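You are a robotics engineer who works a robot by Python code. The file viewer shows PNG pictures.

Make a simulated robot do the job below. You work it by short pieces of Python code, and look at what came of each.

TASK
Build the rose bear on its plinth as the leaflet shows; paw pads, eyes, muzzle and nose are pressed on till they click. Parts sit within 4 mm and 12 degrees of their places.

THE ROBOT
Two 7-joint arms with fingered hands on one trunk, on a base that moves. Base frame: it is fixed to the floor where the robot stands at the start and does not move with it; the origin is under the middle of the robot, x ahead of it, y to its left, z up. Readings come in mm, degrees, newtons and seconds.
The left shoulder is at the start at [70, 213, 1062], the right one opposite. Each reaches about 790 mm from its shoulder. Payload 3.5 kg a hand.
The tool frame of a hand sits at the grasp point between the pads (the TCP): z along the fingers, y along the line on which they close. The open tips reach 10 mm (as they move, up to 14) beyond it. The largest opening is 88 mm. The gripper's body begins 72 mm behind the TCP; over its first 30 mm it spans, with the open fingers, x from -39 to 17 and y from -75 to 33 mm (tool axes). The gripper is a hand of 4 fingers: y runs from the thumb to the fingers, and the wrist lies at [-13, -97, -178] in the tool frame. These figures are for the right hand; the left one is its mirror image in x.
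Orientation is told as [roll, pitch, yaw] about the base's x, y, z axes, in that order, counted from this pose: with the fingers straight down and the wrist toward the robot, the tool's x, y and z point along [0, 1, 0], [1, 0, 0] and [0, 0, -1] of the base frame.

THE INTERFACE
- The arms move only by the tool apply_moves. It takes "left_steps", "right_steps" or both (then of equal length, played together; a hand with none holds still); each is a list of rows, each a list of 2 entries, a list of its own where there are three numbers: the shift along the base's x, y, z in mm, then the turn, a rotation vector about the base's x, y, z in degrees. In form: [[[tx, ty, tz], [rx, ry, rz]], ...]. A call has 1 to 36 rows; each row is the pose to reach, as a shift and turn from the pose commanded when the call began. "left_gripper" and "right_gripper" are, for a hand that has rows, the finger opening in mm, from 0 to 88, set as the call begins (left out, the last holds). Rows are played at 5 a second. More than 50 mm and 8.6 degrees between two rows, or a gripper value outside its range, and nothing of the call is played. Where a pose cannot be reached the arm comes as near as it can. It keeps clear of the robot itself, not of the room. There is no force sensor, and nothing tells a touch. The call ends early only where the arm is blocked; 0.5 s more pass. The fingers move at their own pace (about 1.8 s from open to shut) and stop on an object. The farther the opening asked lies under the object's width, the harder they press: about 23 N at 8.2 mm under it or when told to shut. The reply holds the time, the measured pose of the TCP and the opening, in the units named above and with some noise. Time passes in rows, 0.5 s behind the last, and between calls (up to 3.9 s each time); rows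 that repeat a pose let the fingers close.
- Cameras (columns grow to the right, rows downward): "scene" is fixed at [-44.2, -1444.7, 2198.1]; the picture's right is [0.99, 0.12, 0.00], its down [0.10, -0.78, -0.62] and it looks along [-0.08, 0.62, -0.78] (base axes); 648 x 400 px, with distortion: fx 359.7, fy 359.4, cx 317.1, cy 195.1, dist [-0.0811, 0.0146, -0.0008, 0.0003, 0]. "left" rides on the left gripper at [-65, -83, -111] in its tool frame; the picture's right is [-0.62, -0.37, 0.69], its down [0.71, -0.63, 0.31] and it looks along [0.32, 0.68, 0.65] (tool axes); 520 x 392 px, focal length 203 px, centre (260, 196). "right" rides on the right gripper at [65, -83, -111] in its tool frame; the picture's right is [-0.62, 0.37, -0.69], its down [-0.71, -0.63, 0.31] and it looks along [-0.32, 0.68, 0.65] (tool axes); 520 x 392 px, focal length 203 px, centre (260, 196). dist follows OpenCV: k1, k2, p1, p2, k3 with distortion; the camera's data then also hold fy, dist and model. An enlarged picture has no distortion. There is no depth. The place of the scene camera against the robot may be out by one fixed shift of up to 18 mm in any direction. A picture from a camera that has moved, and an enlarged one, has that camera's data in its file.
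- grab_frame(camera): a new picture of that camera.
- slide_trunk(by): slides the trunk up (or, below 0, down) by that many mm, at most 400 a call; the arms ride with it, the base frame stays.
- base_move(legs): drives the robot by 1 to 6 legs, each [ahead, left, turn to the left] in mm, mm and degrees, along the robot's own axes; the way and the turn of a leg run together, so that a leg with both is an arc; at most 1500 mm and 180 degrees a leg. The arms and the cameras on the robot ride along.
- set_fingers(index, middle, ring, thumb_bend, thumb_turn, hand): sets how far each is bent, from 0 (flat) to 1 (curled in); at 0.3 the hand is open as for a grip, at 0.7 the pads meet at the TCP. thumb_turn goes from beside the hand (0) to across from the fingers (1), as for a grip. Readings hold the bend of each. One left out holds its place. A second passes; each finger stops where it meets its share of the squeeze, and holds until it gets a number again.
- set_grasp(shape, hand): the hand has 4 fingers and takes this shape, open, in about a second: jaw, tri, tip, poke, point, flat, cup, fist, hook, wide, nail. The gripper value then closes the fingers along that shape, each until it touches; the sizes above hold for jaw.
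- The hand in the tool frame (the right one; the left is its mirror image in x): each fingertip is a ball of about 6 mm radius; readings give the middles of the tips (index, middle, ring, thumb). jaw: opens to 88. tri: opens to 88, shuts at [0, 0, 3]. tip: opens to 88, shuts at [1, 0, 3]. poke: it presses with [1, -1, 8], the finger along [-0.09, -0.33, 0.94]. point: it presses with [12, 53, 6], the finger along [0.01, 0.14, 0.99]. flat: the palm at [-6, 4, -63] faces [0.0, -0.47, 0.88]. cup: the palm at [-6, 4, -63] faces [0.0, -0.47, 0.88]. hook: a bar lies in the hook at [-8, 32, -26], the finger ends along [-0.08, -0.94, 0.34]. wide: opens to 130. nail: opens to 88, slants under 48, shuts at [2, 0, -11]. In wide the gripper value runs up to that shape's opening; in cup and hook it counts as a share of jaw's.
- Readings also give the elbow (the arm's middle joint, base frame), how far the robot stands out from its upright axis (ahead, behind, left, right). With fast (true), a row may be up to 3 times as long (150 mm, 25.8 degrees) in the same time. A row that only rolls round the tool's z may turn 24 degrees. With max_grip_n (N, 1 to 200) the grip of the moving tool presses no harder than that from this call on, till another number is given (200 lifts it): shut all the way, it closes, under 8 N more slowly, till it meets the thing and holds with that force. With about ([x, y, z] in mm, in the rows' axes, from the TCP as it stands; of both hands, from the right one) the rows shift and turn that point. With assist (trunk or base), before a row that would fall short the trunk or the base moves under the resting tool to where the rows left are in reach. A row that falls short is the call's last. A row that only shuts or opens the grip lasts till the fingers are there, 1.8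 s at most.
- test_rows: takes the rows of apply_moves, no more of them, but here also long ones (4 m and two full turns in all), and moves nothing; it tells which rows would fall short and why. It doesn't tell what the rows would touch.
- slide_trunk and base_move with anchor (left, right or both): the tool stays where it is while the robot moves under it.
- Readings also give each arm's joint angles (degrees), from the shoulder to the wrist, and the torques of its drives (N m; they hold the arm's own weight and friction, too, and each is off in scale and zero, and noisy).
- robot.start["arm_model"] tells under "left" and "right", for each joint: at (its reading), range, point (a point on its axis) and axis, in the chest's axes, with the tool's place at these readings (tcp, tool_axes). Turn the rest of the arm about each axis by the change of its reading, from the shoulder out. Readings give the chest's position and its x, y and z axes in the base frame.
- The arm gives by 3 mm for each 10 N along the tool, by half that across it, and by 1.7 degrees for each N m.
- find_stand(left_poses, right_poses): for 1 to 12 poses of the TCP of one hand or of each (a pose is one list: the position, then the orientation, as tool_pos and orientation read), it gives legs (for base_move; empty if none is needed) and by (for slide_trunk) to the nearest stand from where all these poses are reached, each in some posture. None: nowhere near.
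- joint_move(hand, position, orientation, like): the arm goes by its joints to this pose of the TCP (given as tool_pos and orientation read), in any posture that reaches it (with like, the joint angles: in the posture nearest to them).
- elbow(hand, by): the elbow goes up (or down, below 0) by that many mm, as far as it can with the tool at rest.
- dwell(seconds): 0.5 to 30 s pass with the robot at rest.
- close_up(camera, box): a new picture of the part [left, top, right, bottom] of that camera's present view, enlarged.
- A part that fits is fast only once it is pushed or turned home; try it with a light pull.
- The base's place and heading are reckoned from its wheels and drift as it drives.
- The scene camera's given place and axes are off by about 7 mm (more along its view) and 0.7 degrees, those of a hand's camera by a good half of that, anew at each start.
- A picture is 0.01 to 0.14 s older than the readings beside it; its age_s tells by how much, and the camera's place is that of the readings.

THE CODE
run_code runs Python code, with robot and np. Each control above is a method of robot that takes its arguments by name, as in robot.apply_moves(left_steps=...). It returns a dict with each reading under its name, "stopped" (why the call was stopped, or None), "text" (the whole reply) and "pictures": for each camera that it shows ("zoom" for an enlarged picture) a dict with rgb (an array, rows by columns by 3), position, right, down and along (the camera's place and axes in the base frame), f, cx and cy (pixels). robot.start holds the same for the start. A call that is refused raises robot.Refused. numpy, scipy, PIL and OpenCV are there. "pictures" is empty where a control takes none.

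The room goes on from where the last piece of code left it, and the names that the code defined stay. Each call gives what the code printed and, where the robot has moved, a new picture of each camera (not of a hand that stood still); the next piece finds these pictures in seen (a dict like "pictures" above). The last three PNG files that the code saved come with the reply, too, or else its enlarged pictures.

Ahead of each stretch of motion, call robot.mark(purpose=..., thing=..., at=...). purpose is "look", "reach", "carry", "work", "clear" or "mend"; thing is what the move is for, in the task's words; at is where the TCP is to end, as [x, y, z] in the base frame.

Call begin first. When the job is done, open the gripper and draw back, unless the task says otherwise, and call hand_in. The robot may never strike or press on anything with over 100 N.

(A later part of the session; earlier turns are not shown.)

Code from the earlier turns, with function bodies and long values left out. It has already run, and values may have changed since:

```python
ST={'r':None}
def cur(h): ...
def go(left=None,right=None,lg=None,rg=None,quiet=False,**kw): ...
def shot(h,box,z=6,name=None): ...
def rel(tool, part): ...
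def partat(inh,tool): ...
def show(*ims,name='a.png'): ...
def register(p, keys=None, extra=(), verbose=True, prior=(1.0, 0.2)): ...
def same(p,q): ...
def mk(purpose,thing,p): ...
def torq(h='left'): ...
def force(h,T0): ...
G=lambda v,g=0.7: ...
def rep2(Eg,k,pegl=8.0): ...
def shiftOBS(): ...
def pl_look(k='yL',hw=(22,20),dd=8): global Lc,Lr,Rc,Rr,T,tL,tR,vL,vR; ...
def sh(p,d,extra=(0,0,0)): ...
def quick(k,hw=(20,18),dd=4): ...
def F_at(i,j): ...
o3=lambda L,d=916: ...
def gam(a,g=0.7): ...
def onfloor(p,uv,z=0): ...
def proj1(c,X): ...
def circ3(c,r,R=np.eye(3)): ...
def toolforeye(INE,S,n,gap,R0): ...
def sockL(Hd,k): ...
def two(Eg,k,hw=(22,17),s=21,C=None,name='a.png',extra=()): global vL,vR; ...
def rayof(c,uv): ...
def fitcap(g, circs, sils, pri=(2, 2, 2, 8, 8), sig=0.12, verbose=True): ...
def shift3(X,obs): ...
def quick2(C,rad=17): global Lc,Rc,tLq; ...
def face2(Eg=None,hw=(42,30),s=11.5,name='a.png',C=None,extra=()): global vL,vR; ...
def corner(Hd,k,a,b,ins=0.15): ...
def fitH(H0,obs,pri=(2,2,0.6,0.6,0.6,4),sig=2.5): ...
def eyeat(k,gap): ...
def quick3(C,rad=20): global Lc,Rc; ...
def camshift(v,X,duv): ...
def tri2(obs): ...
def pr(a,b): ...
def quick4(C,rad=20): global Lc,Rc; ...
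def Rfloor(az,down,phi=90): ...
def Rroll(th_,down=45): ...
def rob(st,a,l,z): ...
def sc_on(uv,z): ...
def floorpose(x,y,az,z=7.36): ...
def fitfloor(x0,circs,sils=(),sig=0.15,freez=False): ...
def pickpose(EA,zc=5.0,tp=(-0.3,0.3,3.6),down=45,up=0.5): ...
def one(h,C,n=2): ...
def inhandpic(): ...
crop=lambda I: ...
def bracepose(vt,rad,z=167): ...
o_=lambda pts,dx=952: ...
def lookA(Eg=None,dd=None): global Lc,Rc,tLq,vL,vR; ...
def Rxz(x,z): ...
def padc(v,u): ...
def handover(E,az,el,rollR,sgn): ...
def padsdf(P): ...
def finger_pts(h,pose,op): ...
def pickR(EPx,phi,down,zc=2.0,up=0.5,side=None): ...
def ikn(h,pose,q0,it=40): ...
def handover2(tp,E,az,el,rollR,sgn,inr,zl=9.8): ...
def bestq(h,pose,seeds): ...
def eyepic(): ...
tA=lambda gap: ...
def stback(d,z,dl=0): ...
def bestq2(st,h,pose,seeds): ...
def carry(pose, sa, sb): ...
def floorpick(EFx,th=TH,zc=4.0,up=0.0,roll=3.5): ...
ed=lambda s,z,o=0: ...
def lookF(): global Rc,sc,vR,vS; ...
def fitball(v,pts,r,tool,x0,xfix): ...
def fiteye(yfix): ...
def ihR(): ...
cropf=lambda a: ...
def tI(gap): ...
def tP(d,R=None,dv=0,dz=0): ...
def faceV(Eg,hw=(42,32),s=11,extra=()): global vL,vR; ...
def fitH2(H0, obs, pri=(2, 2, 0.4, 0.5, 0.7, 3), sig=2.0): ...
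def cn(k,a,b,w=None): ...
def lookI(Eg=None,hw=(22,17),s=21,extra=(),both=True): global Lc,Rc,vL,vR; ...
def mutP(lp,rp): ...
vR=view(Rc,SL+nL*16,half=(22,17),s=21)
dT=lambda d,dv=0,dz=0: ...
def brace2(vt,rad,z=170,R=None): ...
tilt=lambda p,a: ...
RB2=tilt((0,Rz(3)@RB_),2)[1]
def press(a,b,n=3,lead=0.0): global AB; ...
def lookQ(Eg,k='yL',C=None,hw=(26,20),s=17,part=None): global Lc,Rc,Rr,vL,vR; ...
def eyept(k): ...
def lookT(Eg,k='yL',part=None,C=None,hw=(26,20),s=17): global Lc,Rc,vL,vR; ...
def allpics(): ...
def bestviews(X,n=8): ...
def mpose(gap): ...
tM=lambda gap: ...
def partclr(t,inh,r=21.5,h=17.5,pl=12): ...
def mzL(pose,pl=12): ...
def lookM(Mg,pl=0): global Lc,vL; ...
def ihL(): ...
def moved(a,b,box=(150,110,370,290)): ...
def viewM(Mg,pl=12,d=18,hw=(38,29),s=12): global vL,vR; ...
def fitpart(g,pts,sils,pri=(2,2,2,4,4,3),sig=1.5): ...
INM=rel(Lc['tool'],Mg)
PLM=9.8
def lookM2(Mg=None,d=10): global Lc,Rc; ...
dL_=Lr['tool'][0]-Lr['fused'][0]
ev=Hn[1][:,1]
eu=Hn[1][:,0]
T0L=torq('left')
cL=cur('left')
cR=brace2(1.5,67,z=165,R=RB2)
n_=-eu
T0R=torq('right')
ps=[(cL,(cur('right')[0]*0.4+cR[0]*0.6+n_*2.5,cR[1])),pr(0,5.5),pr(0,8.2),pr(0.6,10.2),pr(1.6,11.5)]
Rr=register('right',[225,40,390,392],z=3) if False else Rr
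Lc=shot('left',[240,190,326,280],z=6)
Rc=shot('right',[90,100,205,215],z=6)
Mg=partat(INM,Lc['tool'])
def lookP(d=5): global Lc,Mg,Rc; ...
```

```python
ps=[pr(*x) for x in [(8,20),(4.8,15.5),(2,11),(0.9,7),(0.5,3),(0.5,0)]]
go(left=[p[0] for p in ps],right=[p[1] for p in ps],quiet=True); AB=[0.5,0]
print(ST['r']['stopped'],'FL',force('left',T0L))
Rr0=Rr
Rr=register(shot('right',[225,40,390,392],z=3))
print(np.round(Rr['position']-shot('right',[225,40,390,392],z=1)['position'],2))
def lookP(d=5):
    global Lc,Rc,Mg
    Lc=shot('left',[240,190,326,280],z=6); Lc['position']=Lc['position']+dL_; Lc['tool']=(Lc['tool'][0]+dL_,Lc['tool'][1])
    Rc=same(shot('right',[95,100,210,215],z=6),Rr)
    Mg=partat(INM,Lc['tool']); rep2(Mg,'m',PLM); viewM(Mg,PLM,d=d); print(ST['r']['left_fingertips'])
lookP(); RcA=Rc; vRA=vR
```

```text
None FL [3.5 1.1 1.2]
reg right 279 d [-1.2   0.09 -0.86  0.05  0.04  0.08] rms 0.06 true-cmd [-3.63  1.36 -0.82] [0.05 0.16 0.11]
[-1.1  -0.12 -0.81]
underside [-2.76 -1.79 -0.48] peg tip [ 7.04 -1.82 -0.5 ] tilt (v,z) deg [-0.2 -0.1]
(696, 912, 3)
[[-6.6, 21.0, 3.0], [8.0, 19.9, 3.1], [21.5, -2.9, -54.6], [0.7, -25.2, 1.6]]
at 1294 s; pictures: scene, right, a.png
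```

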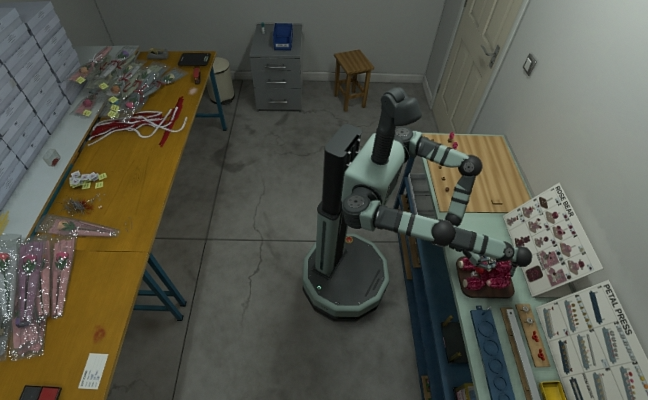

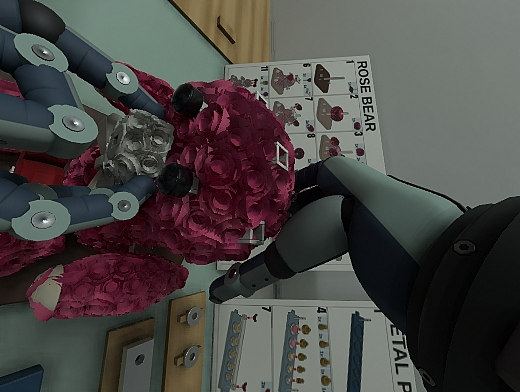

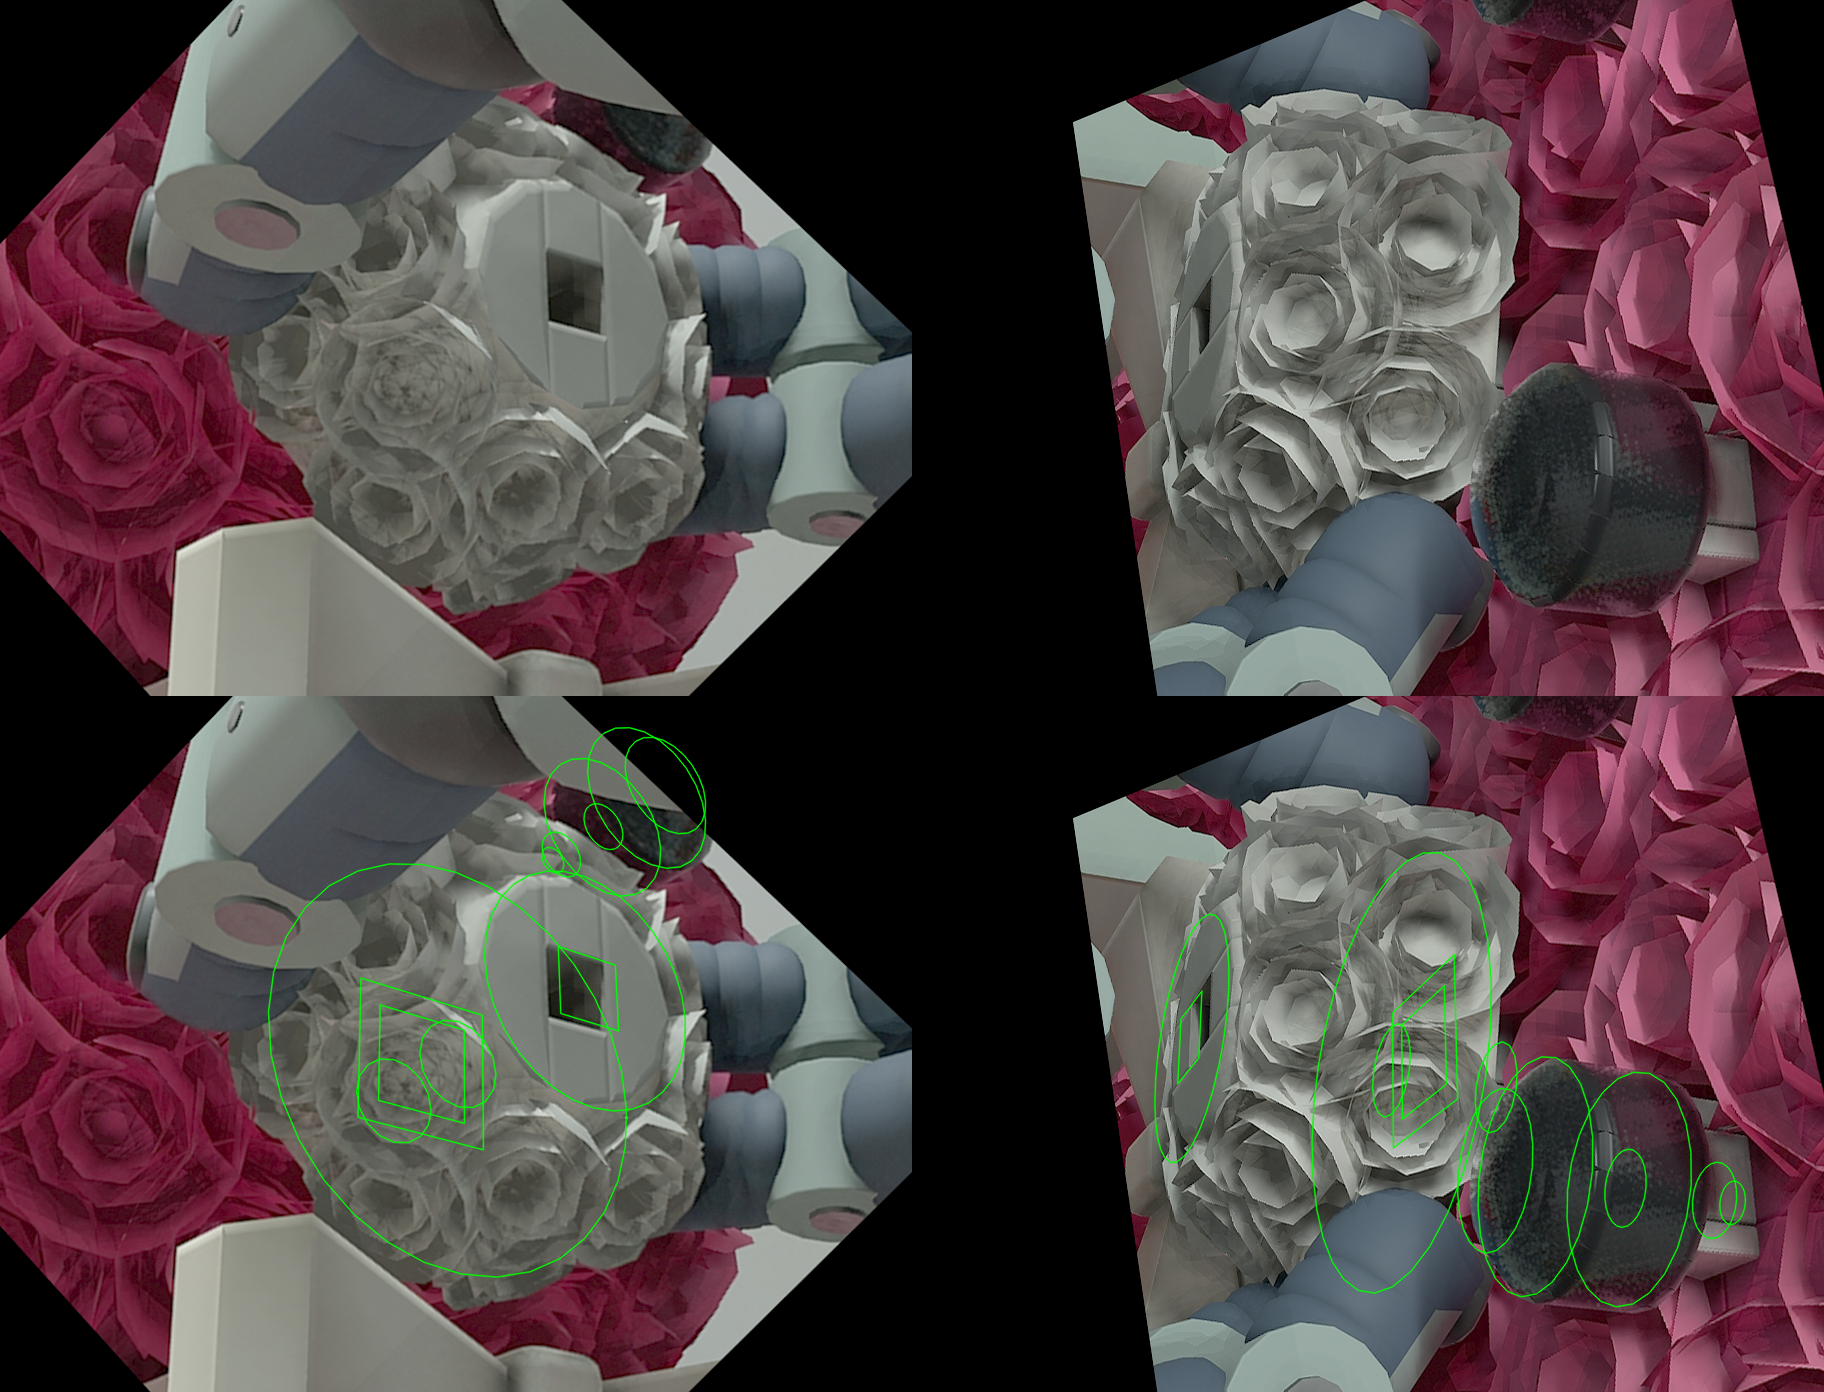

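```python
c=cur('left'); mk('work','muzzle',c[0]-eu*4.5)
go(left=[(c[0]-eu*0.5,c[1]),(c[0]-eu*1.0,c[1]),(c[0]-eu*2.8,c[1]),(c[0]-eu*4.8,c[1])],lg=0,max_grip_n=3,quiet=True)
print(ST['r']['stopped'],'FL',force('left',T0L)); lookP()
show(G(vRA,0.6),G(vR,0.6))
```

```text
None FL [ 0.6 -0.8 -0.3]
underside [-5.69 -0.61 -0.56] peg tip [ 4.11 -0.62 -0.56] tilt (v,z) deg [-0.  0.]
(696, 912, 3)
[[-7.4, 22.3, 4.9], [7.7, 21.7, 2.9], [21.2, -4.3, -51.0], [1.1, -27.4, 1.7]]
at 1295 s; pictures: scene, left, a.png
```

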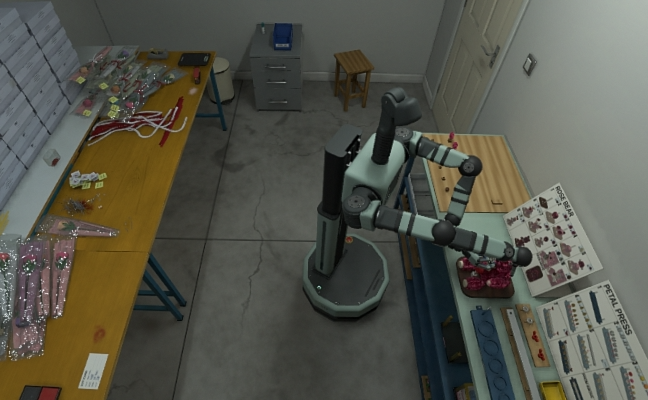

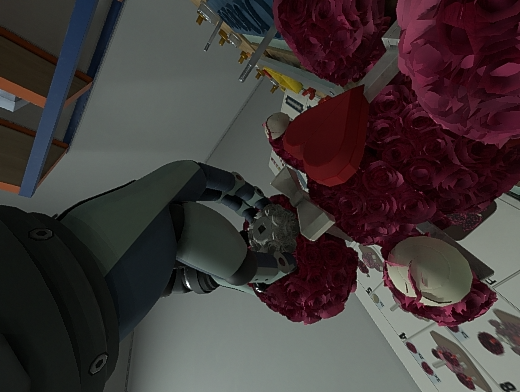

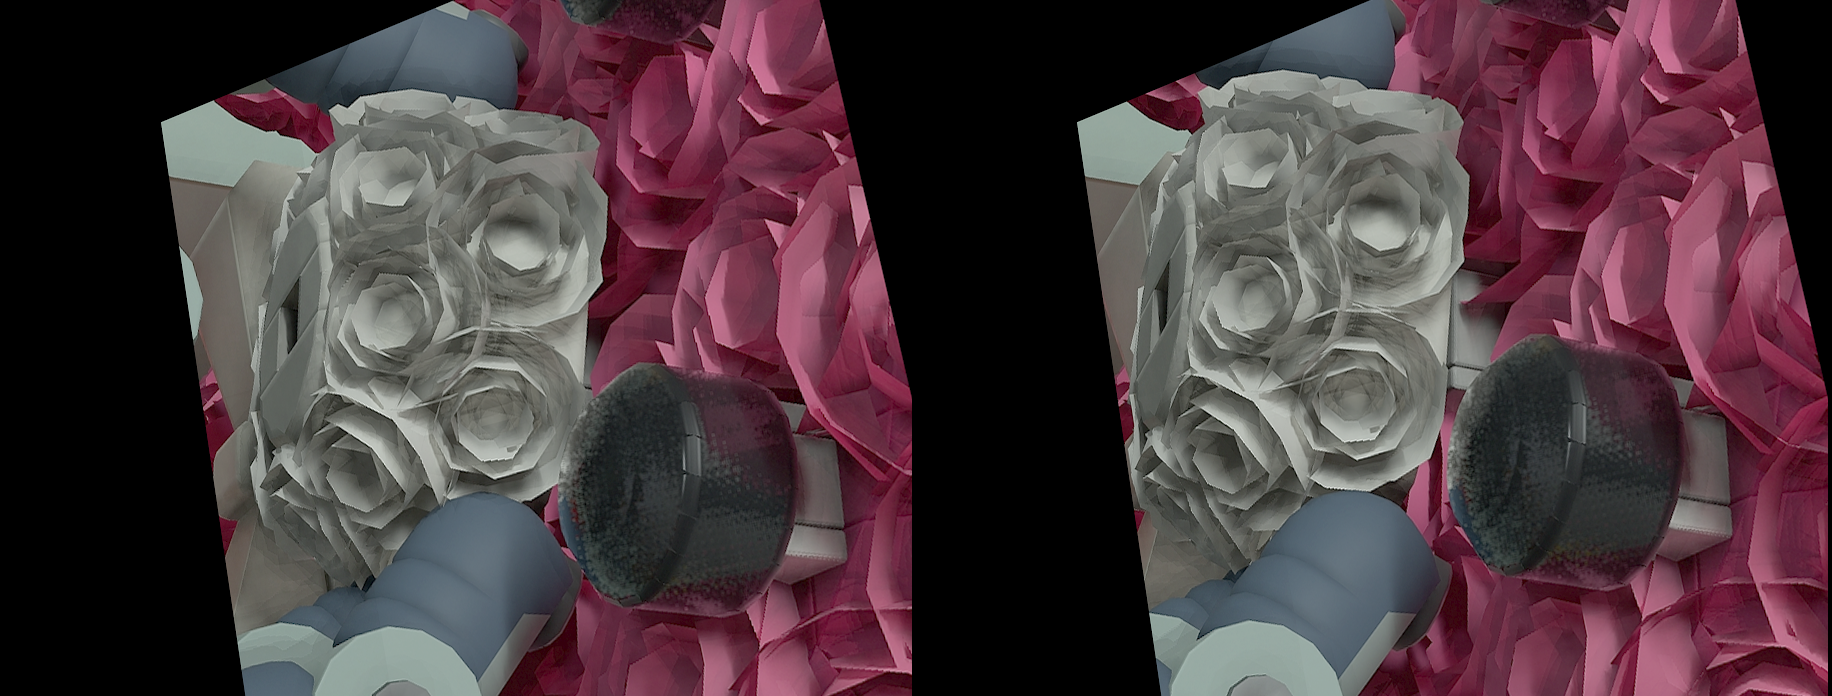

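```python
print(ST['r']['left_opening'])
c=cur('left'); mk('mend','muzzle',c[0]+eu*5)
go(left=[(c[0]+eu*1.6-ev*0.4,c[1]),(c[0]+eu*3.4-ev*0.8,c[1]),(c[0]+eu*4.8-ev*1.1,c[1])],lg=0,max_grip_n=8,quiet=True)
print(ST['r']['stopped'],'FL',force('left',T0L),ST['r']['left_opening']); lookP()
```

```text
35.0
None FL [ 3.1 -1.1  0.1] 34.0
underside [-2.63 -2.24 -0.43] peg tip [ 7.17 -2.26 -0.43] tilt (v,z) deg [-0.2  0. ]
(696, 912, 3)
[[-7.4, 20.8, 2.7], [7.7, 21.7, 2.9], [21.1, -5.7, -53.1], [0.5, -26.7, 3.3]]
at 1296 s; pictures: scene, a.png
```

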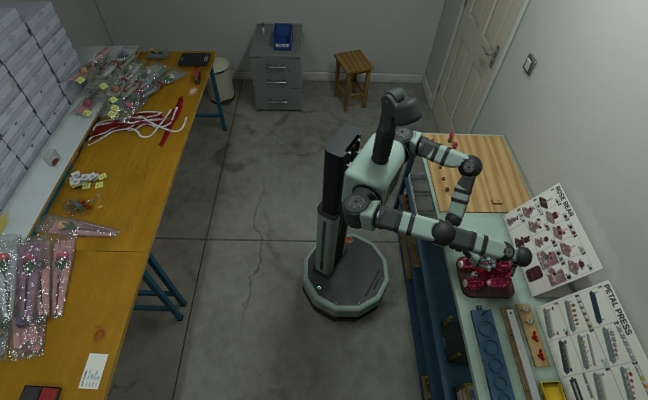

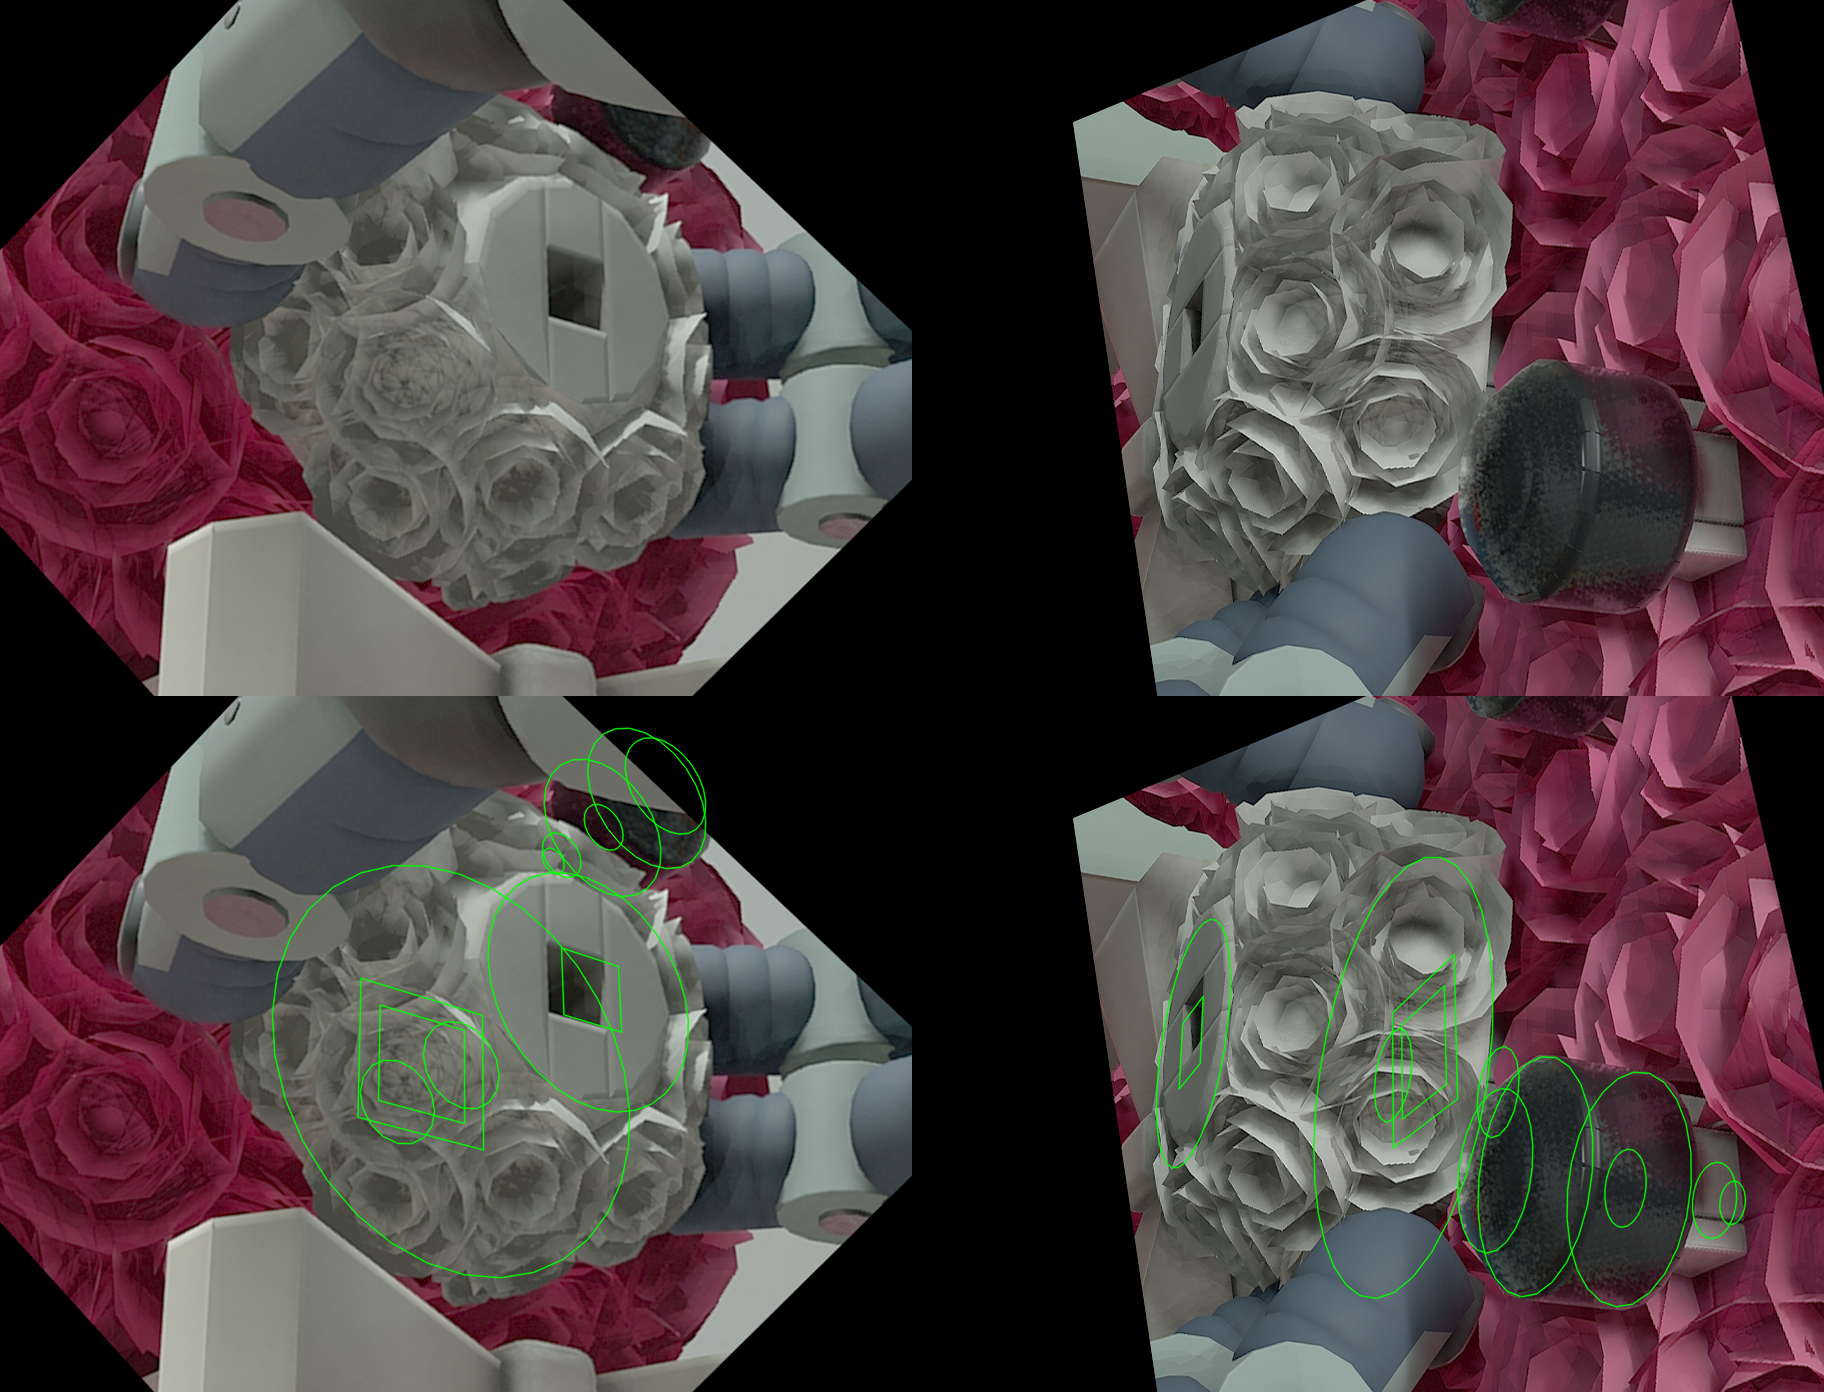

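```python
c=cur('left'); mk('mend','muzzle',c[0]-eu*7+ev*1.6)
go(left=[(c[0]+ev*0.8-eu*0.5,c[1]),(c[0]+ev*1.6-eu*3.5,c[1]),(c[0]+ev*1.6-eu*7.2,c[1])],lg=42,max_grip_n=18,quiet=True)
print(ST['r']['left_opening'],ST['r']['left_fingertips'])
lookP(d=8)
```

```text
42.4 [[-6.1, 26.2, 3.0], [8.4, 26.4, 3.2], [21.3, -6.3, -46.6], [-0.6, -29.5, 3.3]]
underside [-9.07 -0.93 -0.25] peg tip [ 0.73 -0.95 -0.25] tilt (v,z) deg [-0.1  0. ]
(696, 912, 3)
[[-6.1, 26.2, 3.0], [8.4, 26.4, 3.2], [21.3, -6.3, -46.6], [-0.6, -29.5, 3.3]]
at 1298 s; pictures: scene, left, a.png
```

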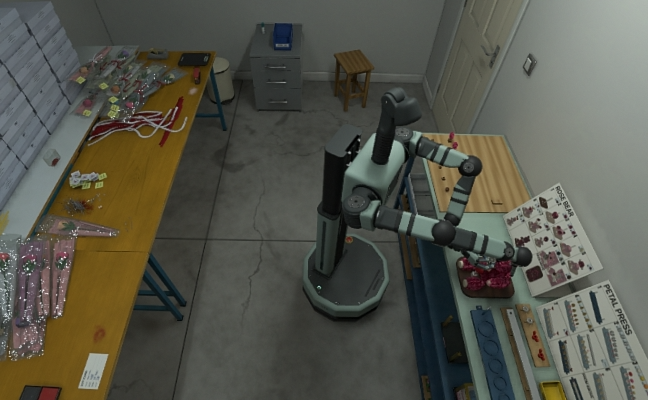

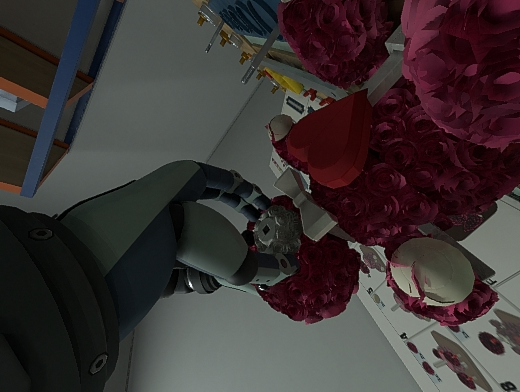

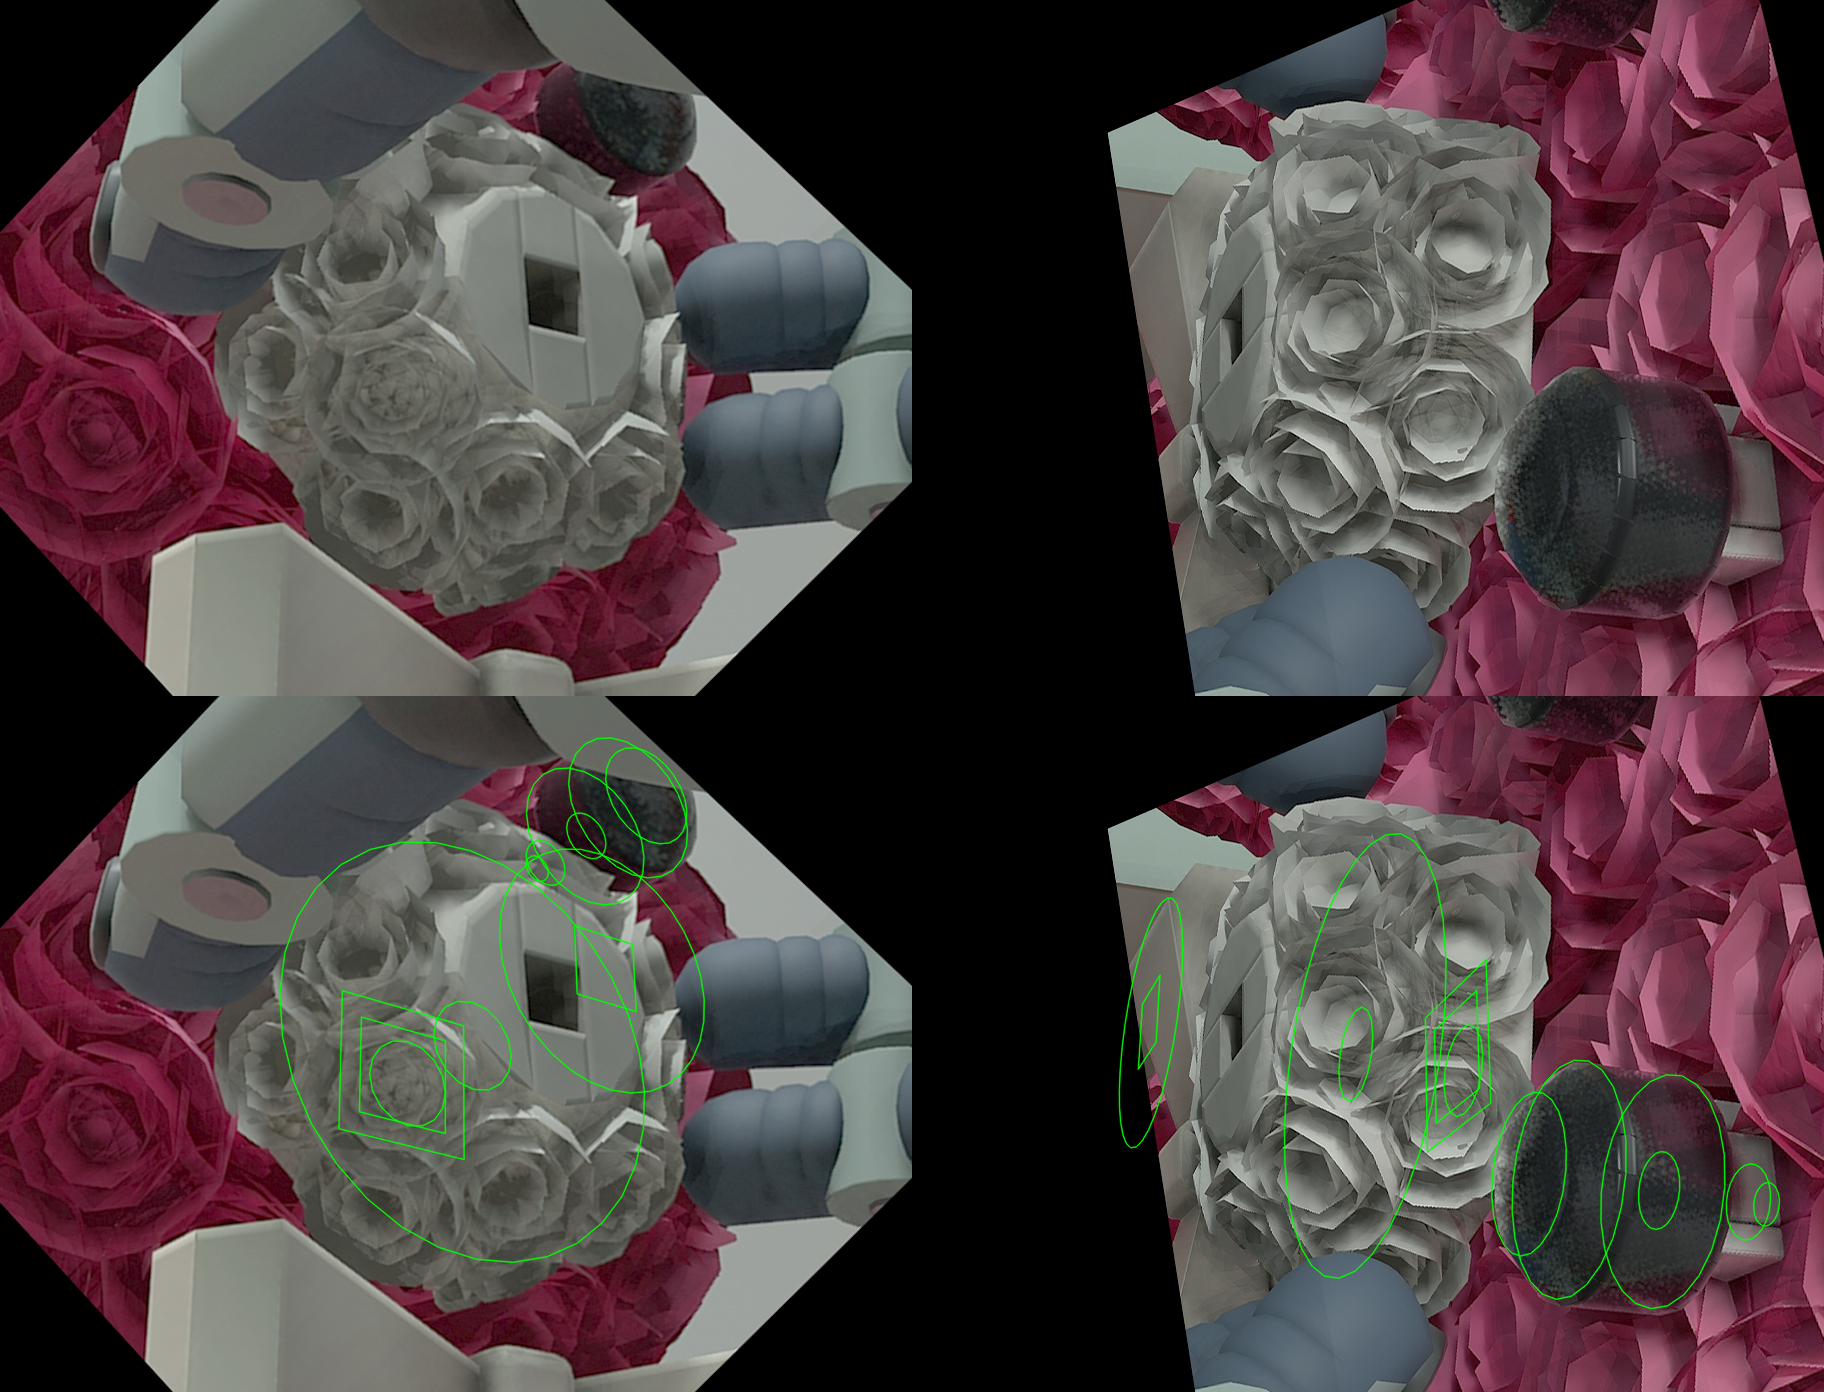

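```python
c=cur('left'); RcB=Rc; vRB=vR; T0L=torq('left')
go(left=[c],lg=0,max_grip_n=18,quiet=True)
print(ST['r']['left_opening'],force('left',T0L))
lookP(d=8)
```

```text
28.5 [-0.4  1.3  0.4]
underside [-9.15 -1.02 -0.18] peg tip [ 0.65 -1.03 -0.17] tilt (v,z) deg [-0.1  0.1]
(696, 912, 3)
[[-7.6, 21.9, 2.4], [7.3, 21.5, 3.2], [21.5, -6.1, -51.6], [0.2, -22.6, 1.6]]
at 1300 s; pictures: scene, left, a.png
```

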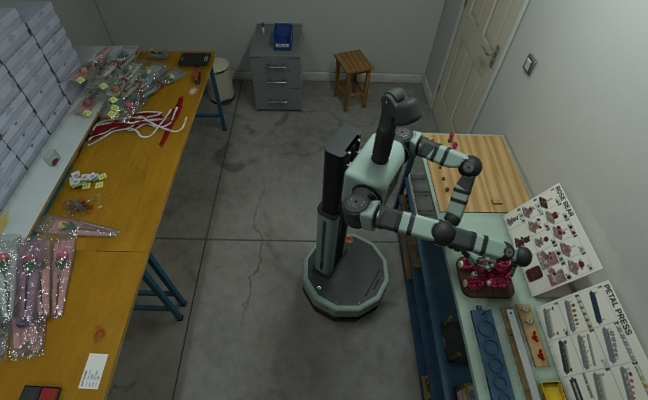

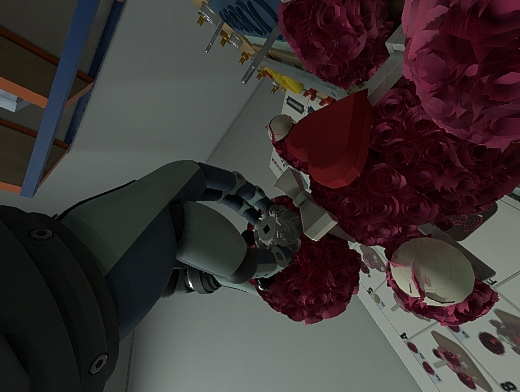

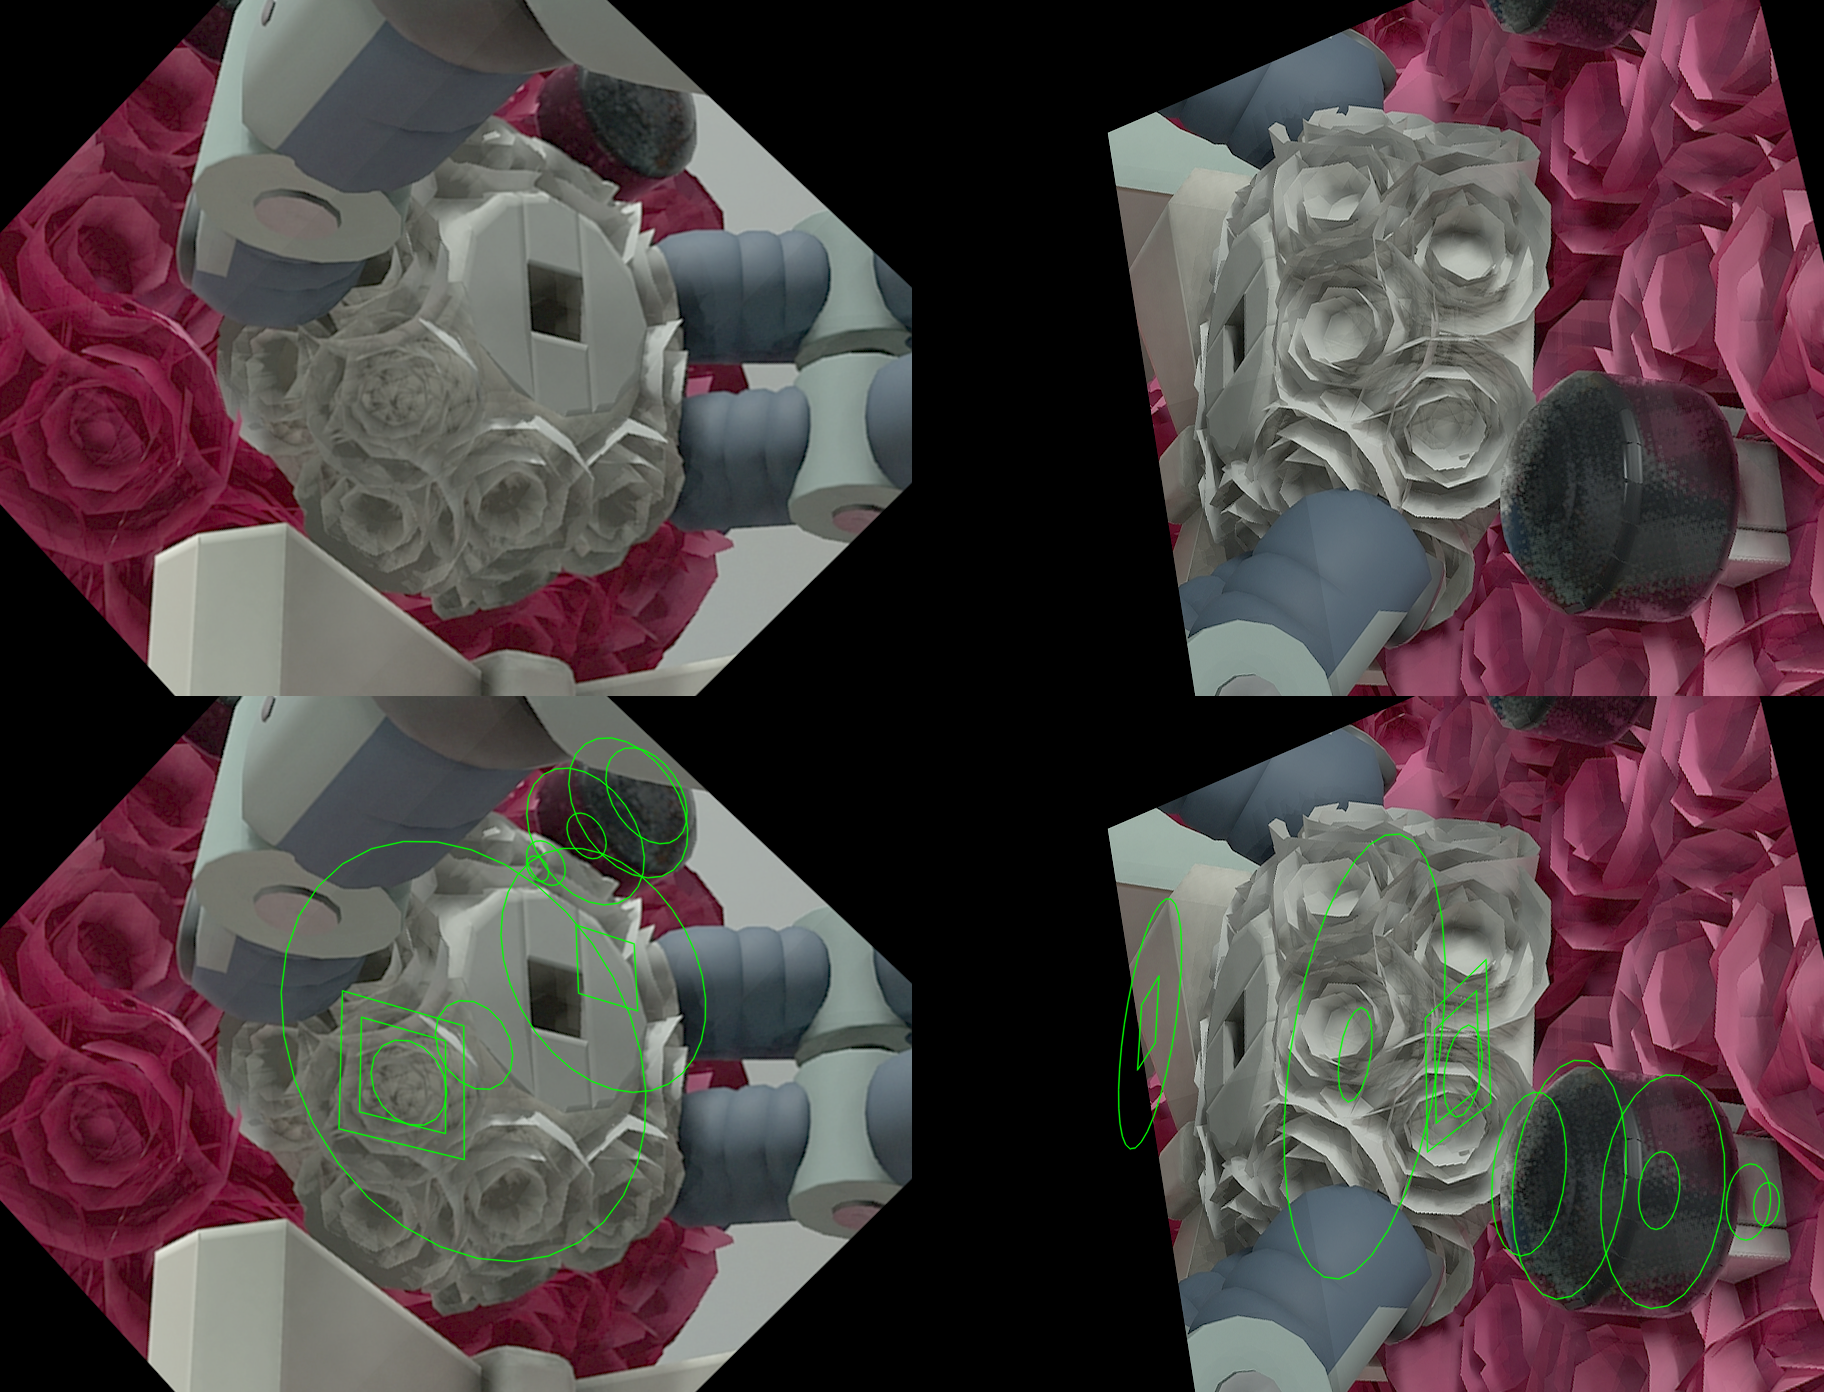

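```python
INM0=INM; INM=rel(Lc['tool'],mpose(2.4))
cL=cur('left'); mk('work','muzzle',cL[0]+eu*13)
ps=[pr(*x) for x in [(0,3.5),(0.5,7),(1.6,9.5),(3.2,11.8),(5.3,14.6),(7.6,17.5)]]
go(left=[p[0] for p in ps],right=[p[1] for p in ps],quiet=True); AB=[7.6,17.5]
print(ST['r']['stopped'],'FL',force('left',T0L),ST['r']['left_opening'])
def lookP2(d=5):
    global Lc,Rc,Mg
    Lc=shot('left',[240,190,326,280],z=6); Lc['position']=Lc['position']+dL_; Lc['tool']=(Lc['tool'][0]+dL_,Lc['tool'][1])
    Rc=shot('right',[105,100,220,215],z=6)
    Mg=partat(INM,Lc['tool']); rep2(Mg,'m',PLM); viewM(Mg,PLM,d=d); print(ST['r']['left_fingertips'])
lookP2(); vR13=vR
```

```text
None FL [11.1 -0.1 -0.3] 29.5
underside [ 0.74 -0.78 -0.33] peg tip [10.54 -0.83 -0.38] tilt (v,z) deg [-0.3 -0.2]
(696, 912, 3)
[[-7.2, 19.6, 2.0], [7.8, 19.8, 4.0], [21.3, -3.6, -54.6], [0.1, -23.4, 1.9]]
at 1301 s; pictures: scene, right, a.png
```

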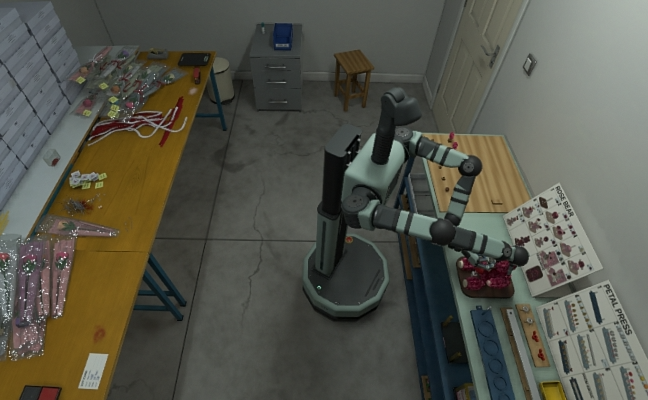

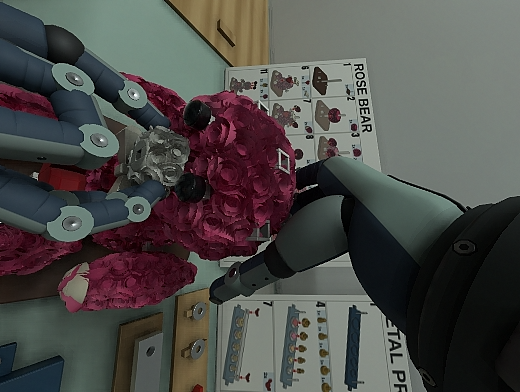

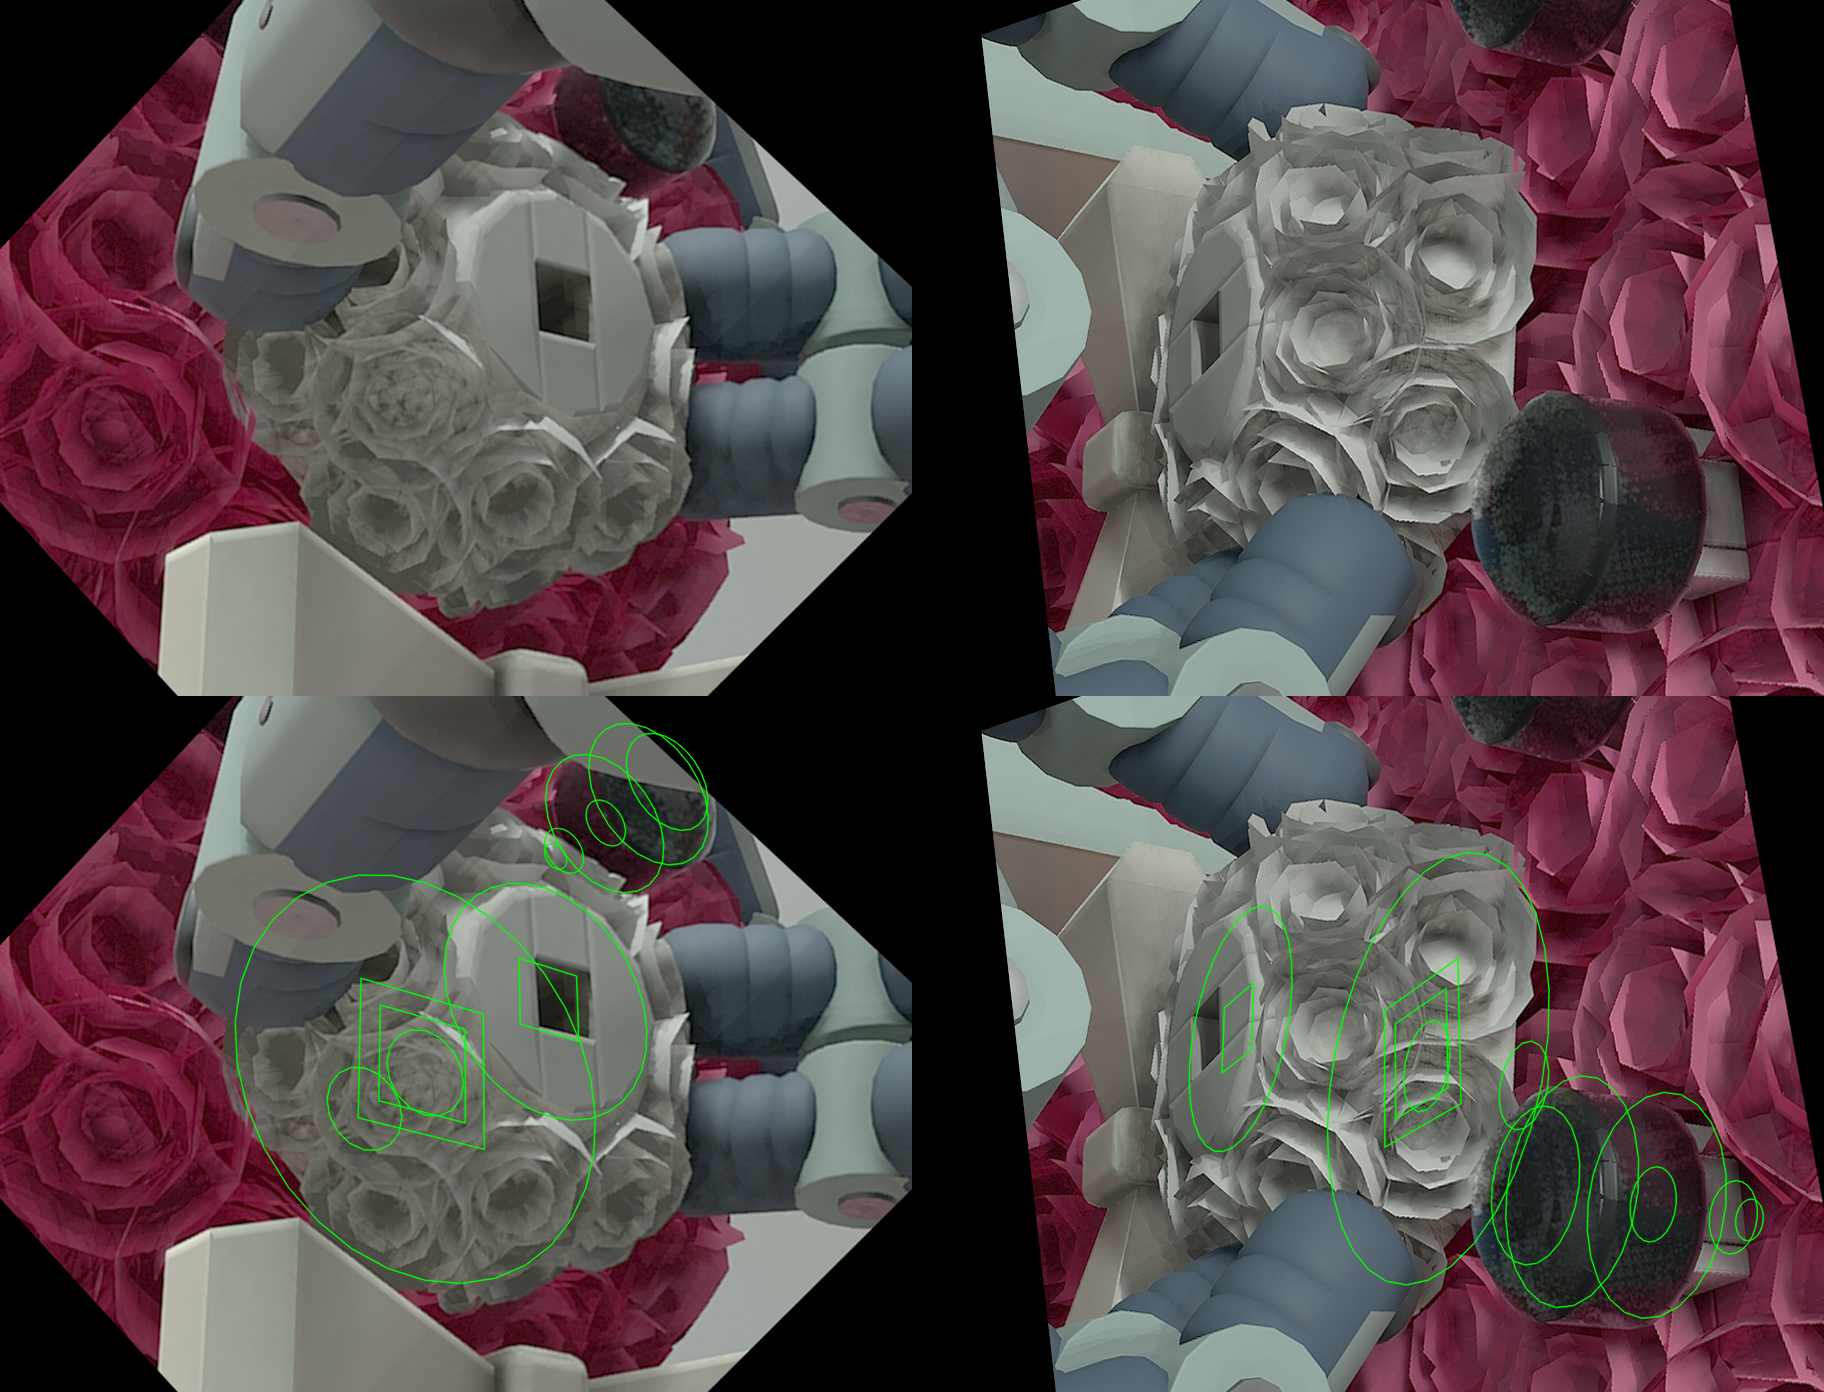

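```python
press(14.8,25.5,n=4); lookP2(); vR23=vR; print(ST['r']['left_opening'])
```

```text
None FL [22.8 -2.  -0.9] FR [-13.8   1.5 -15.2] [-8.0, 20.4, 2.5] [-1.9, 51.8, 1.2]
underside [ 3.88 -1.06 -0.19] peg tip [13.68 -1.15 -0.27] tilt (v,z) deg [-0.5 -0.5]
(696, 912, 3)
[[-8.0, 20.4, 2.5], [8.2, 19.8, 2.1], [21.3, -3.6, -54.6], [1.4, -24.4, 1.9]]
30.6
at 1303 s; pictures: scene, right, a.png
```

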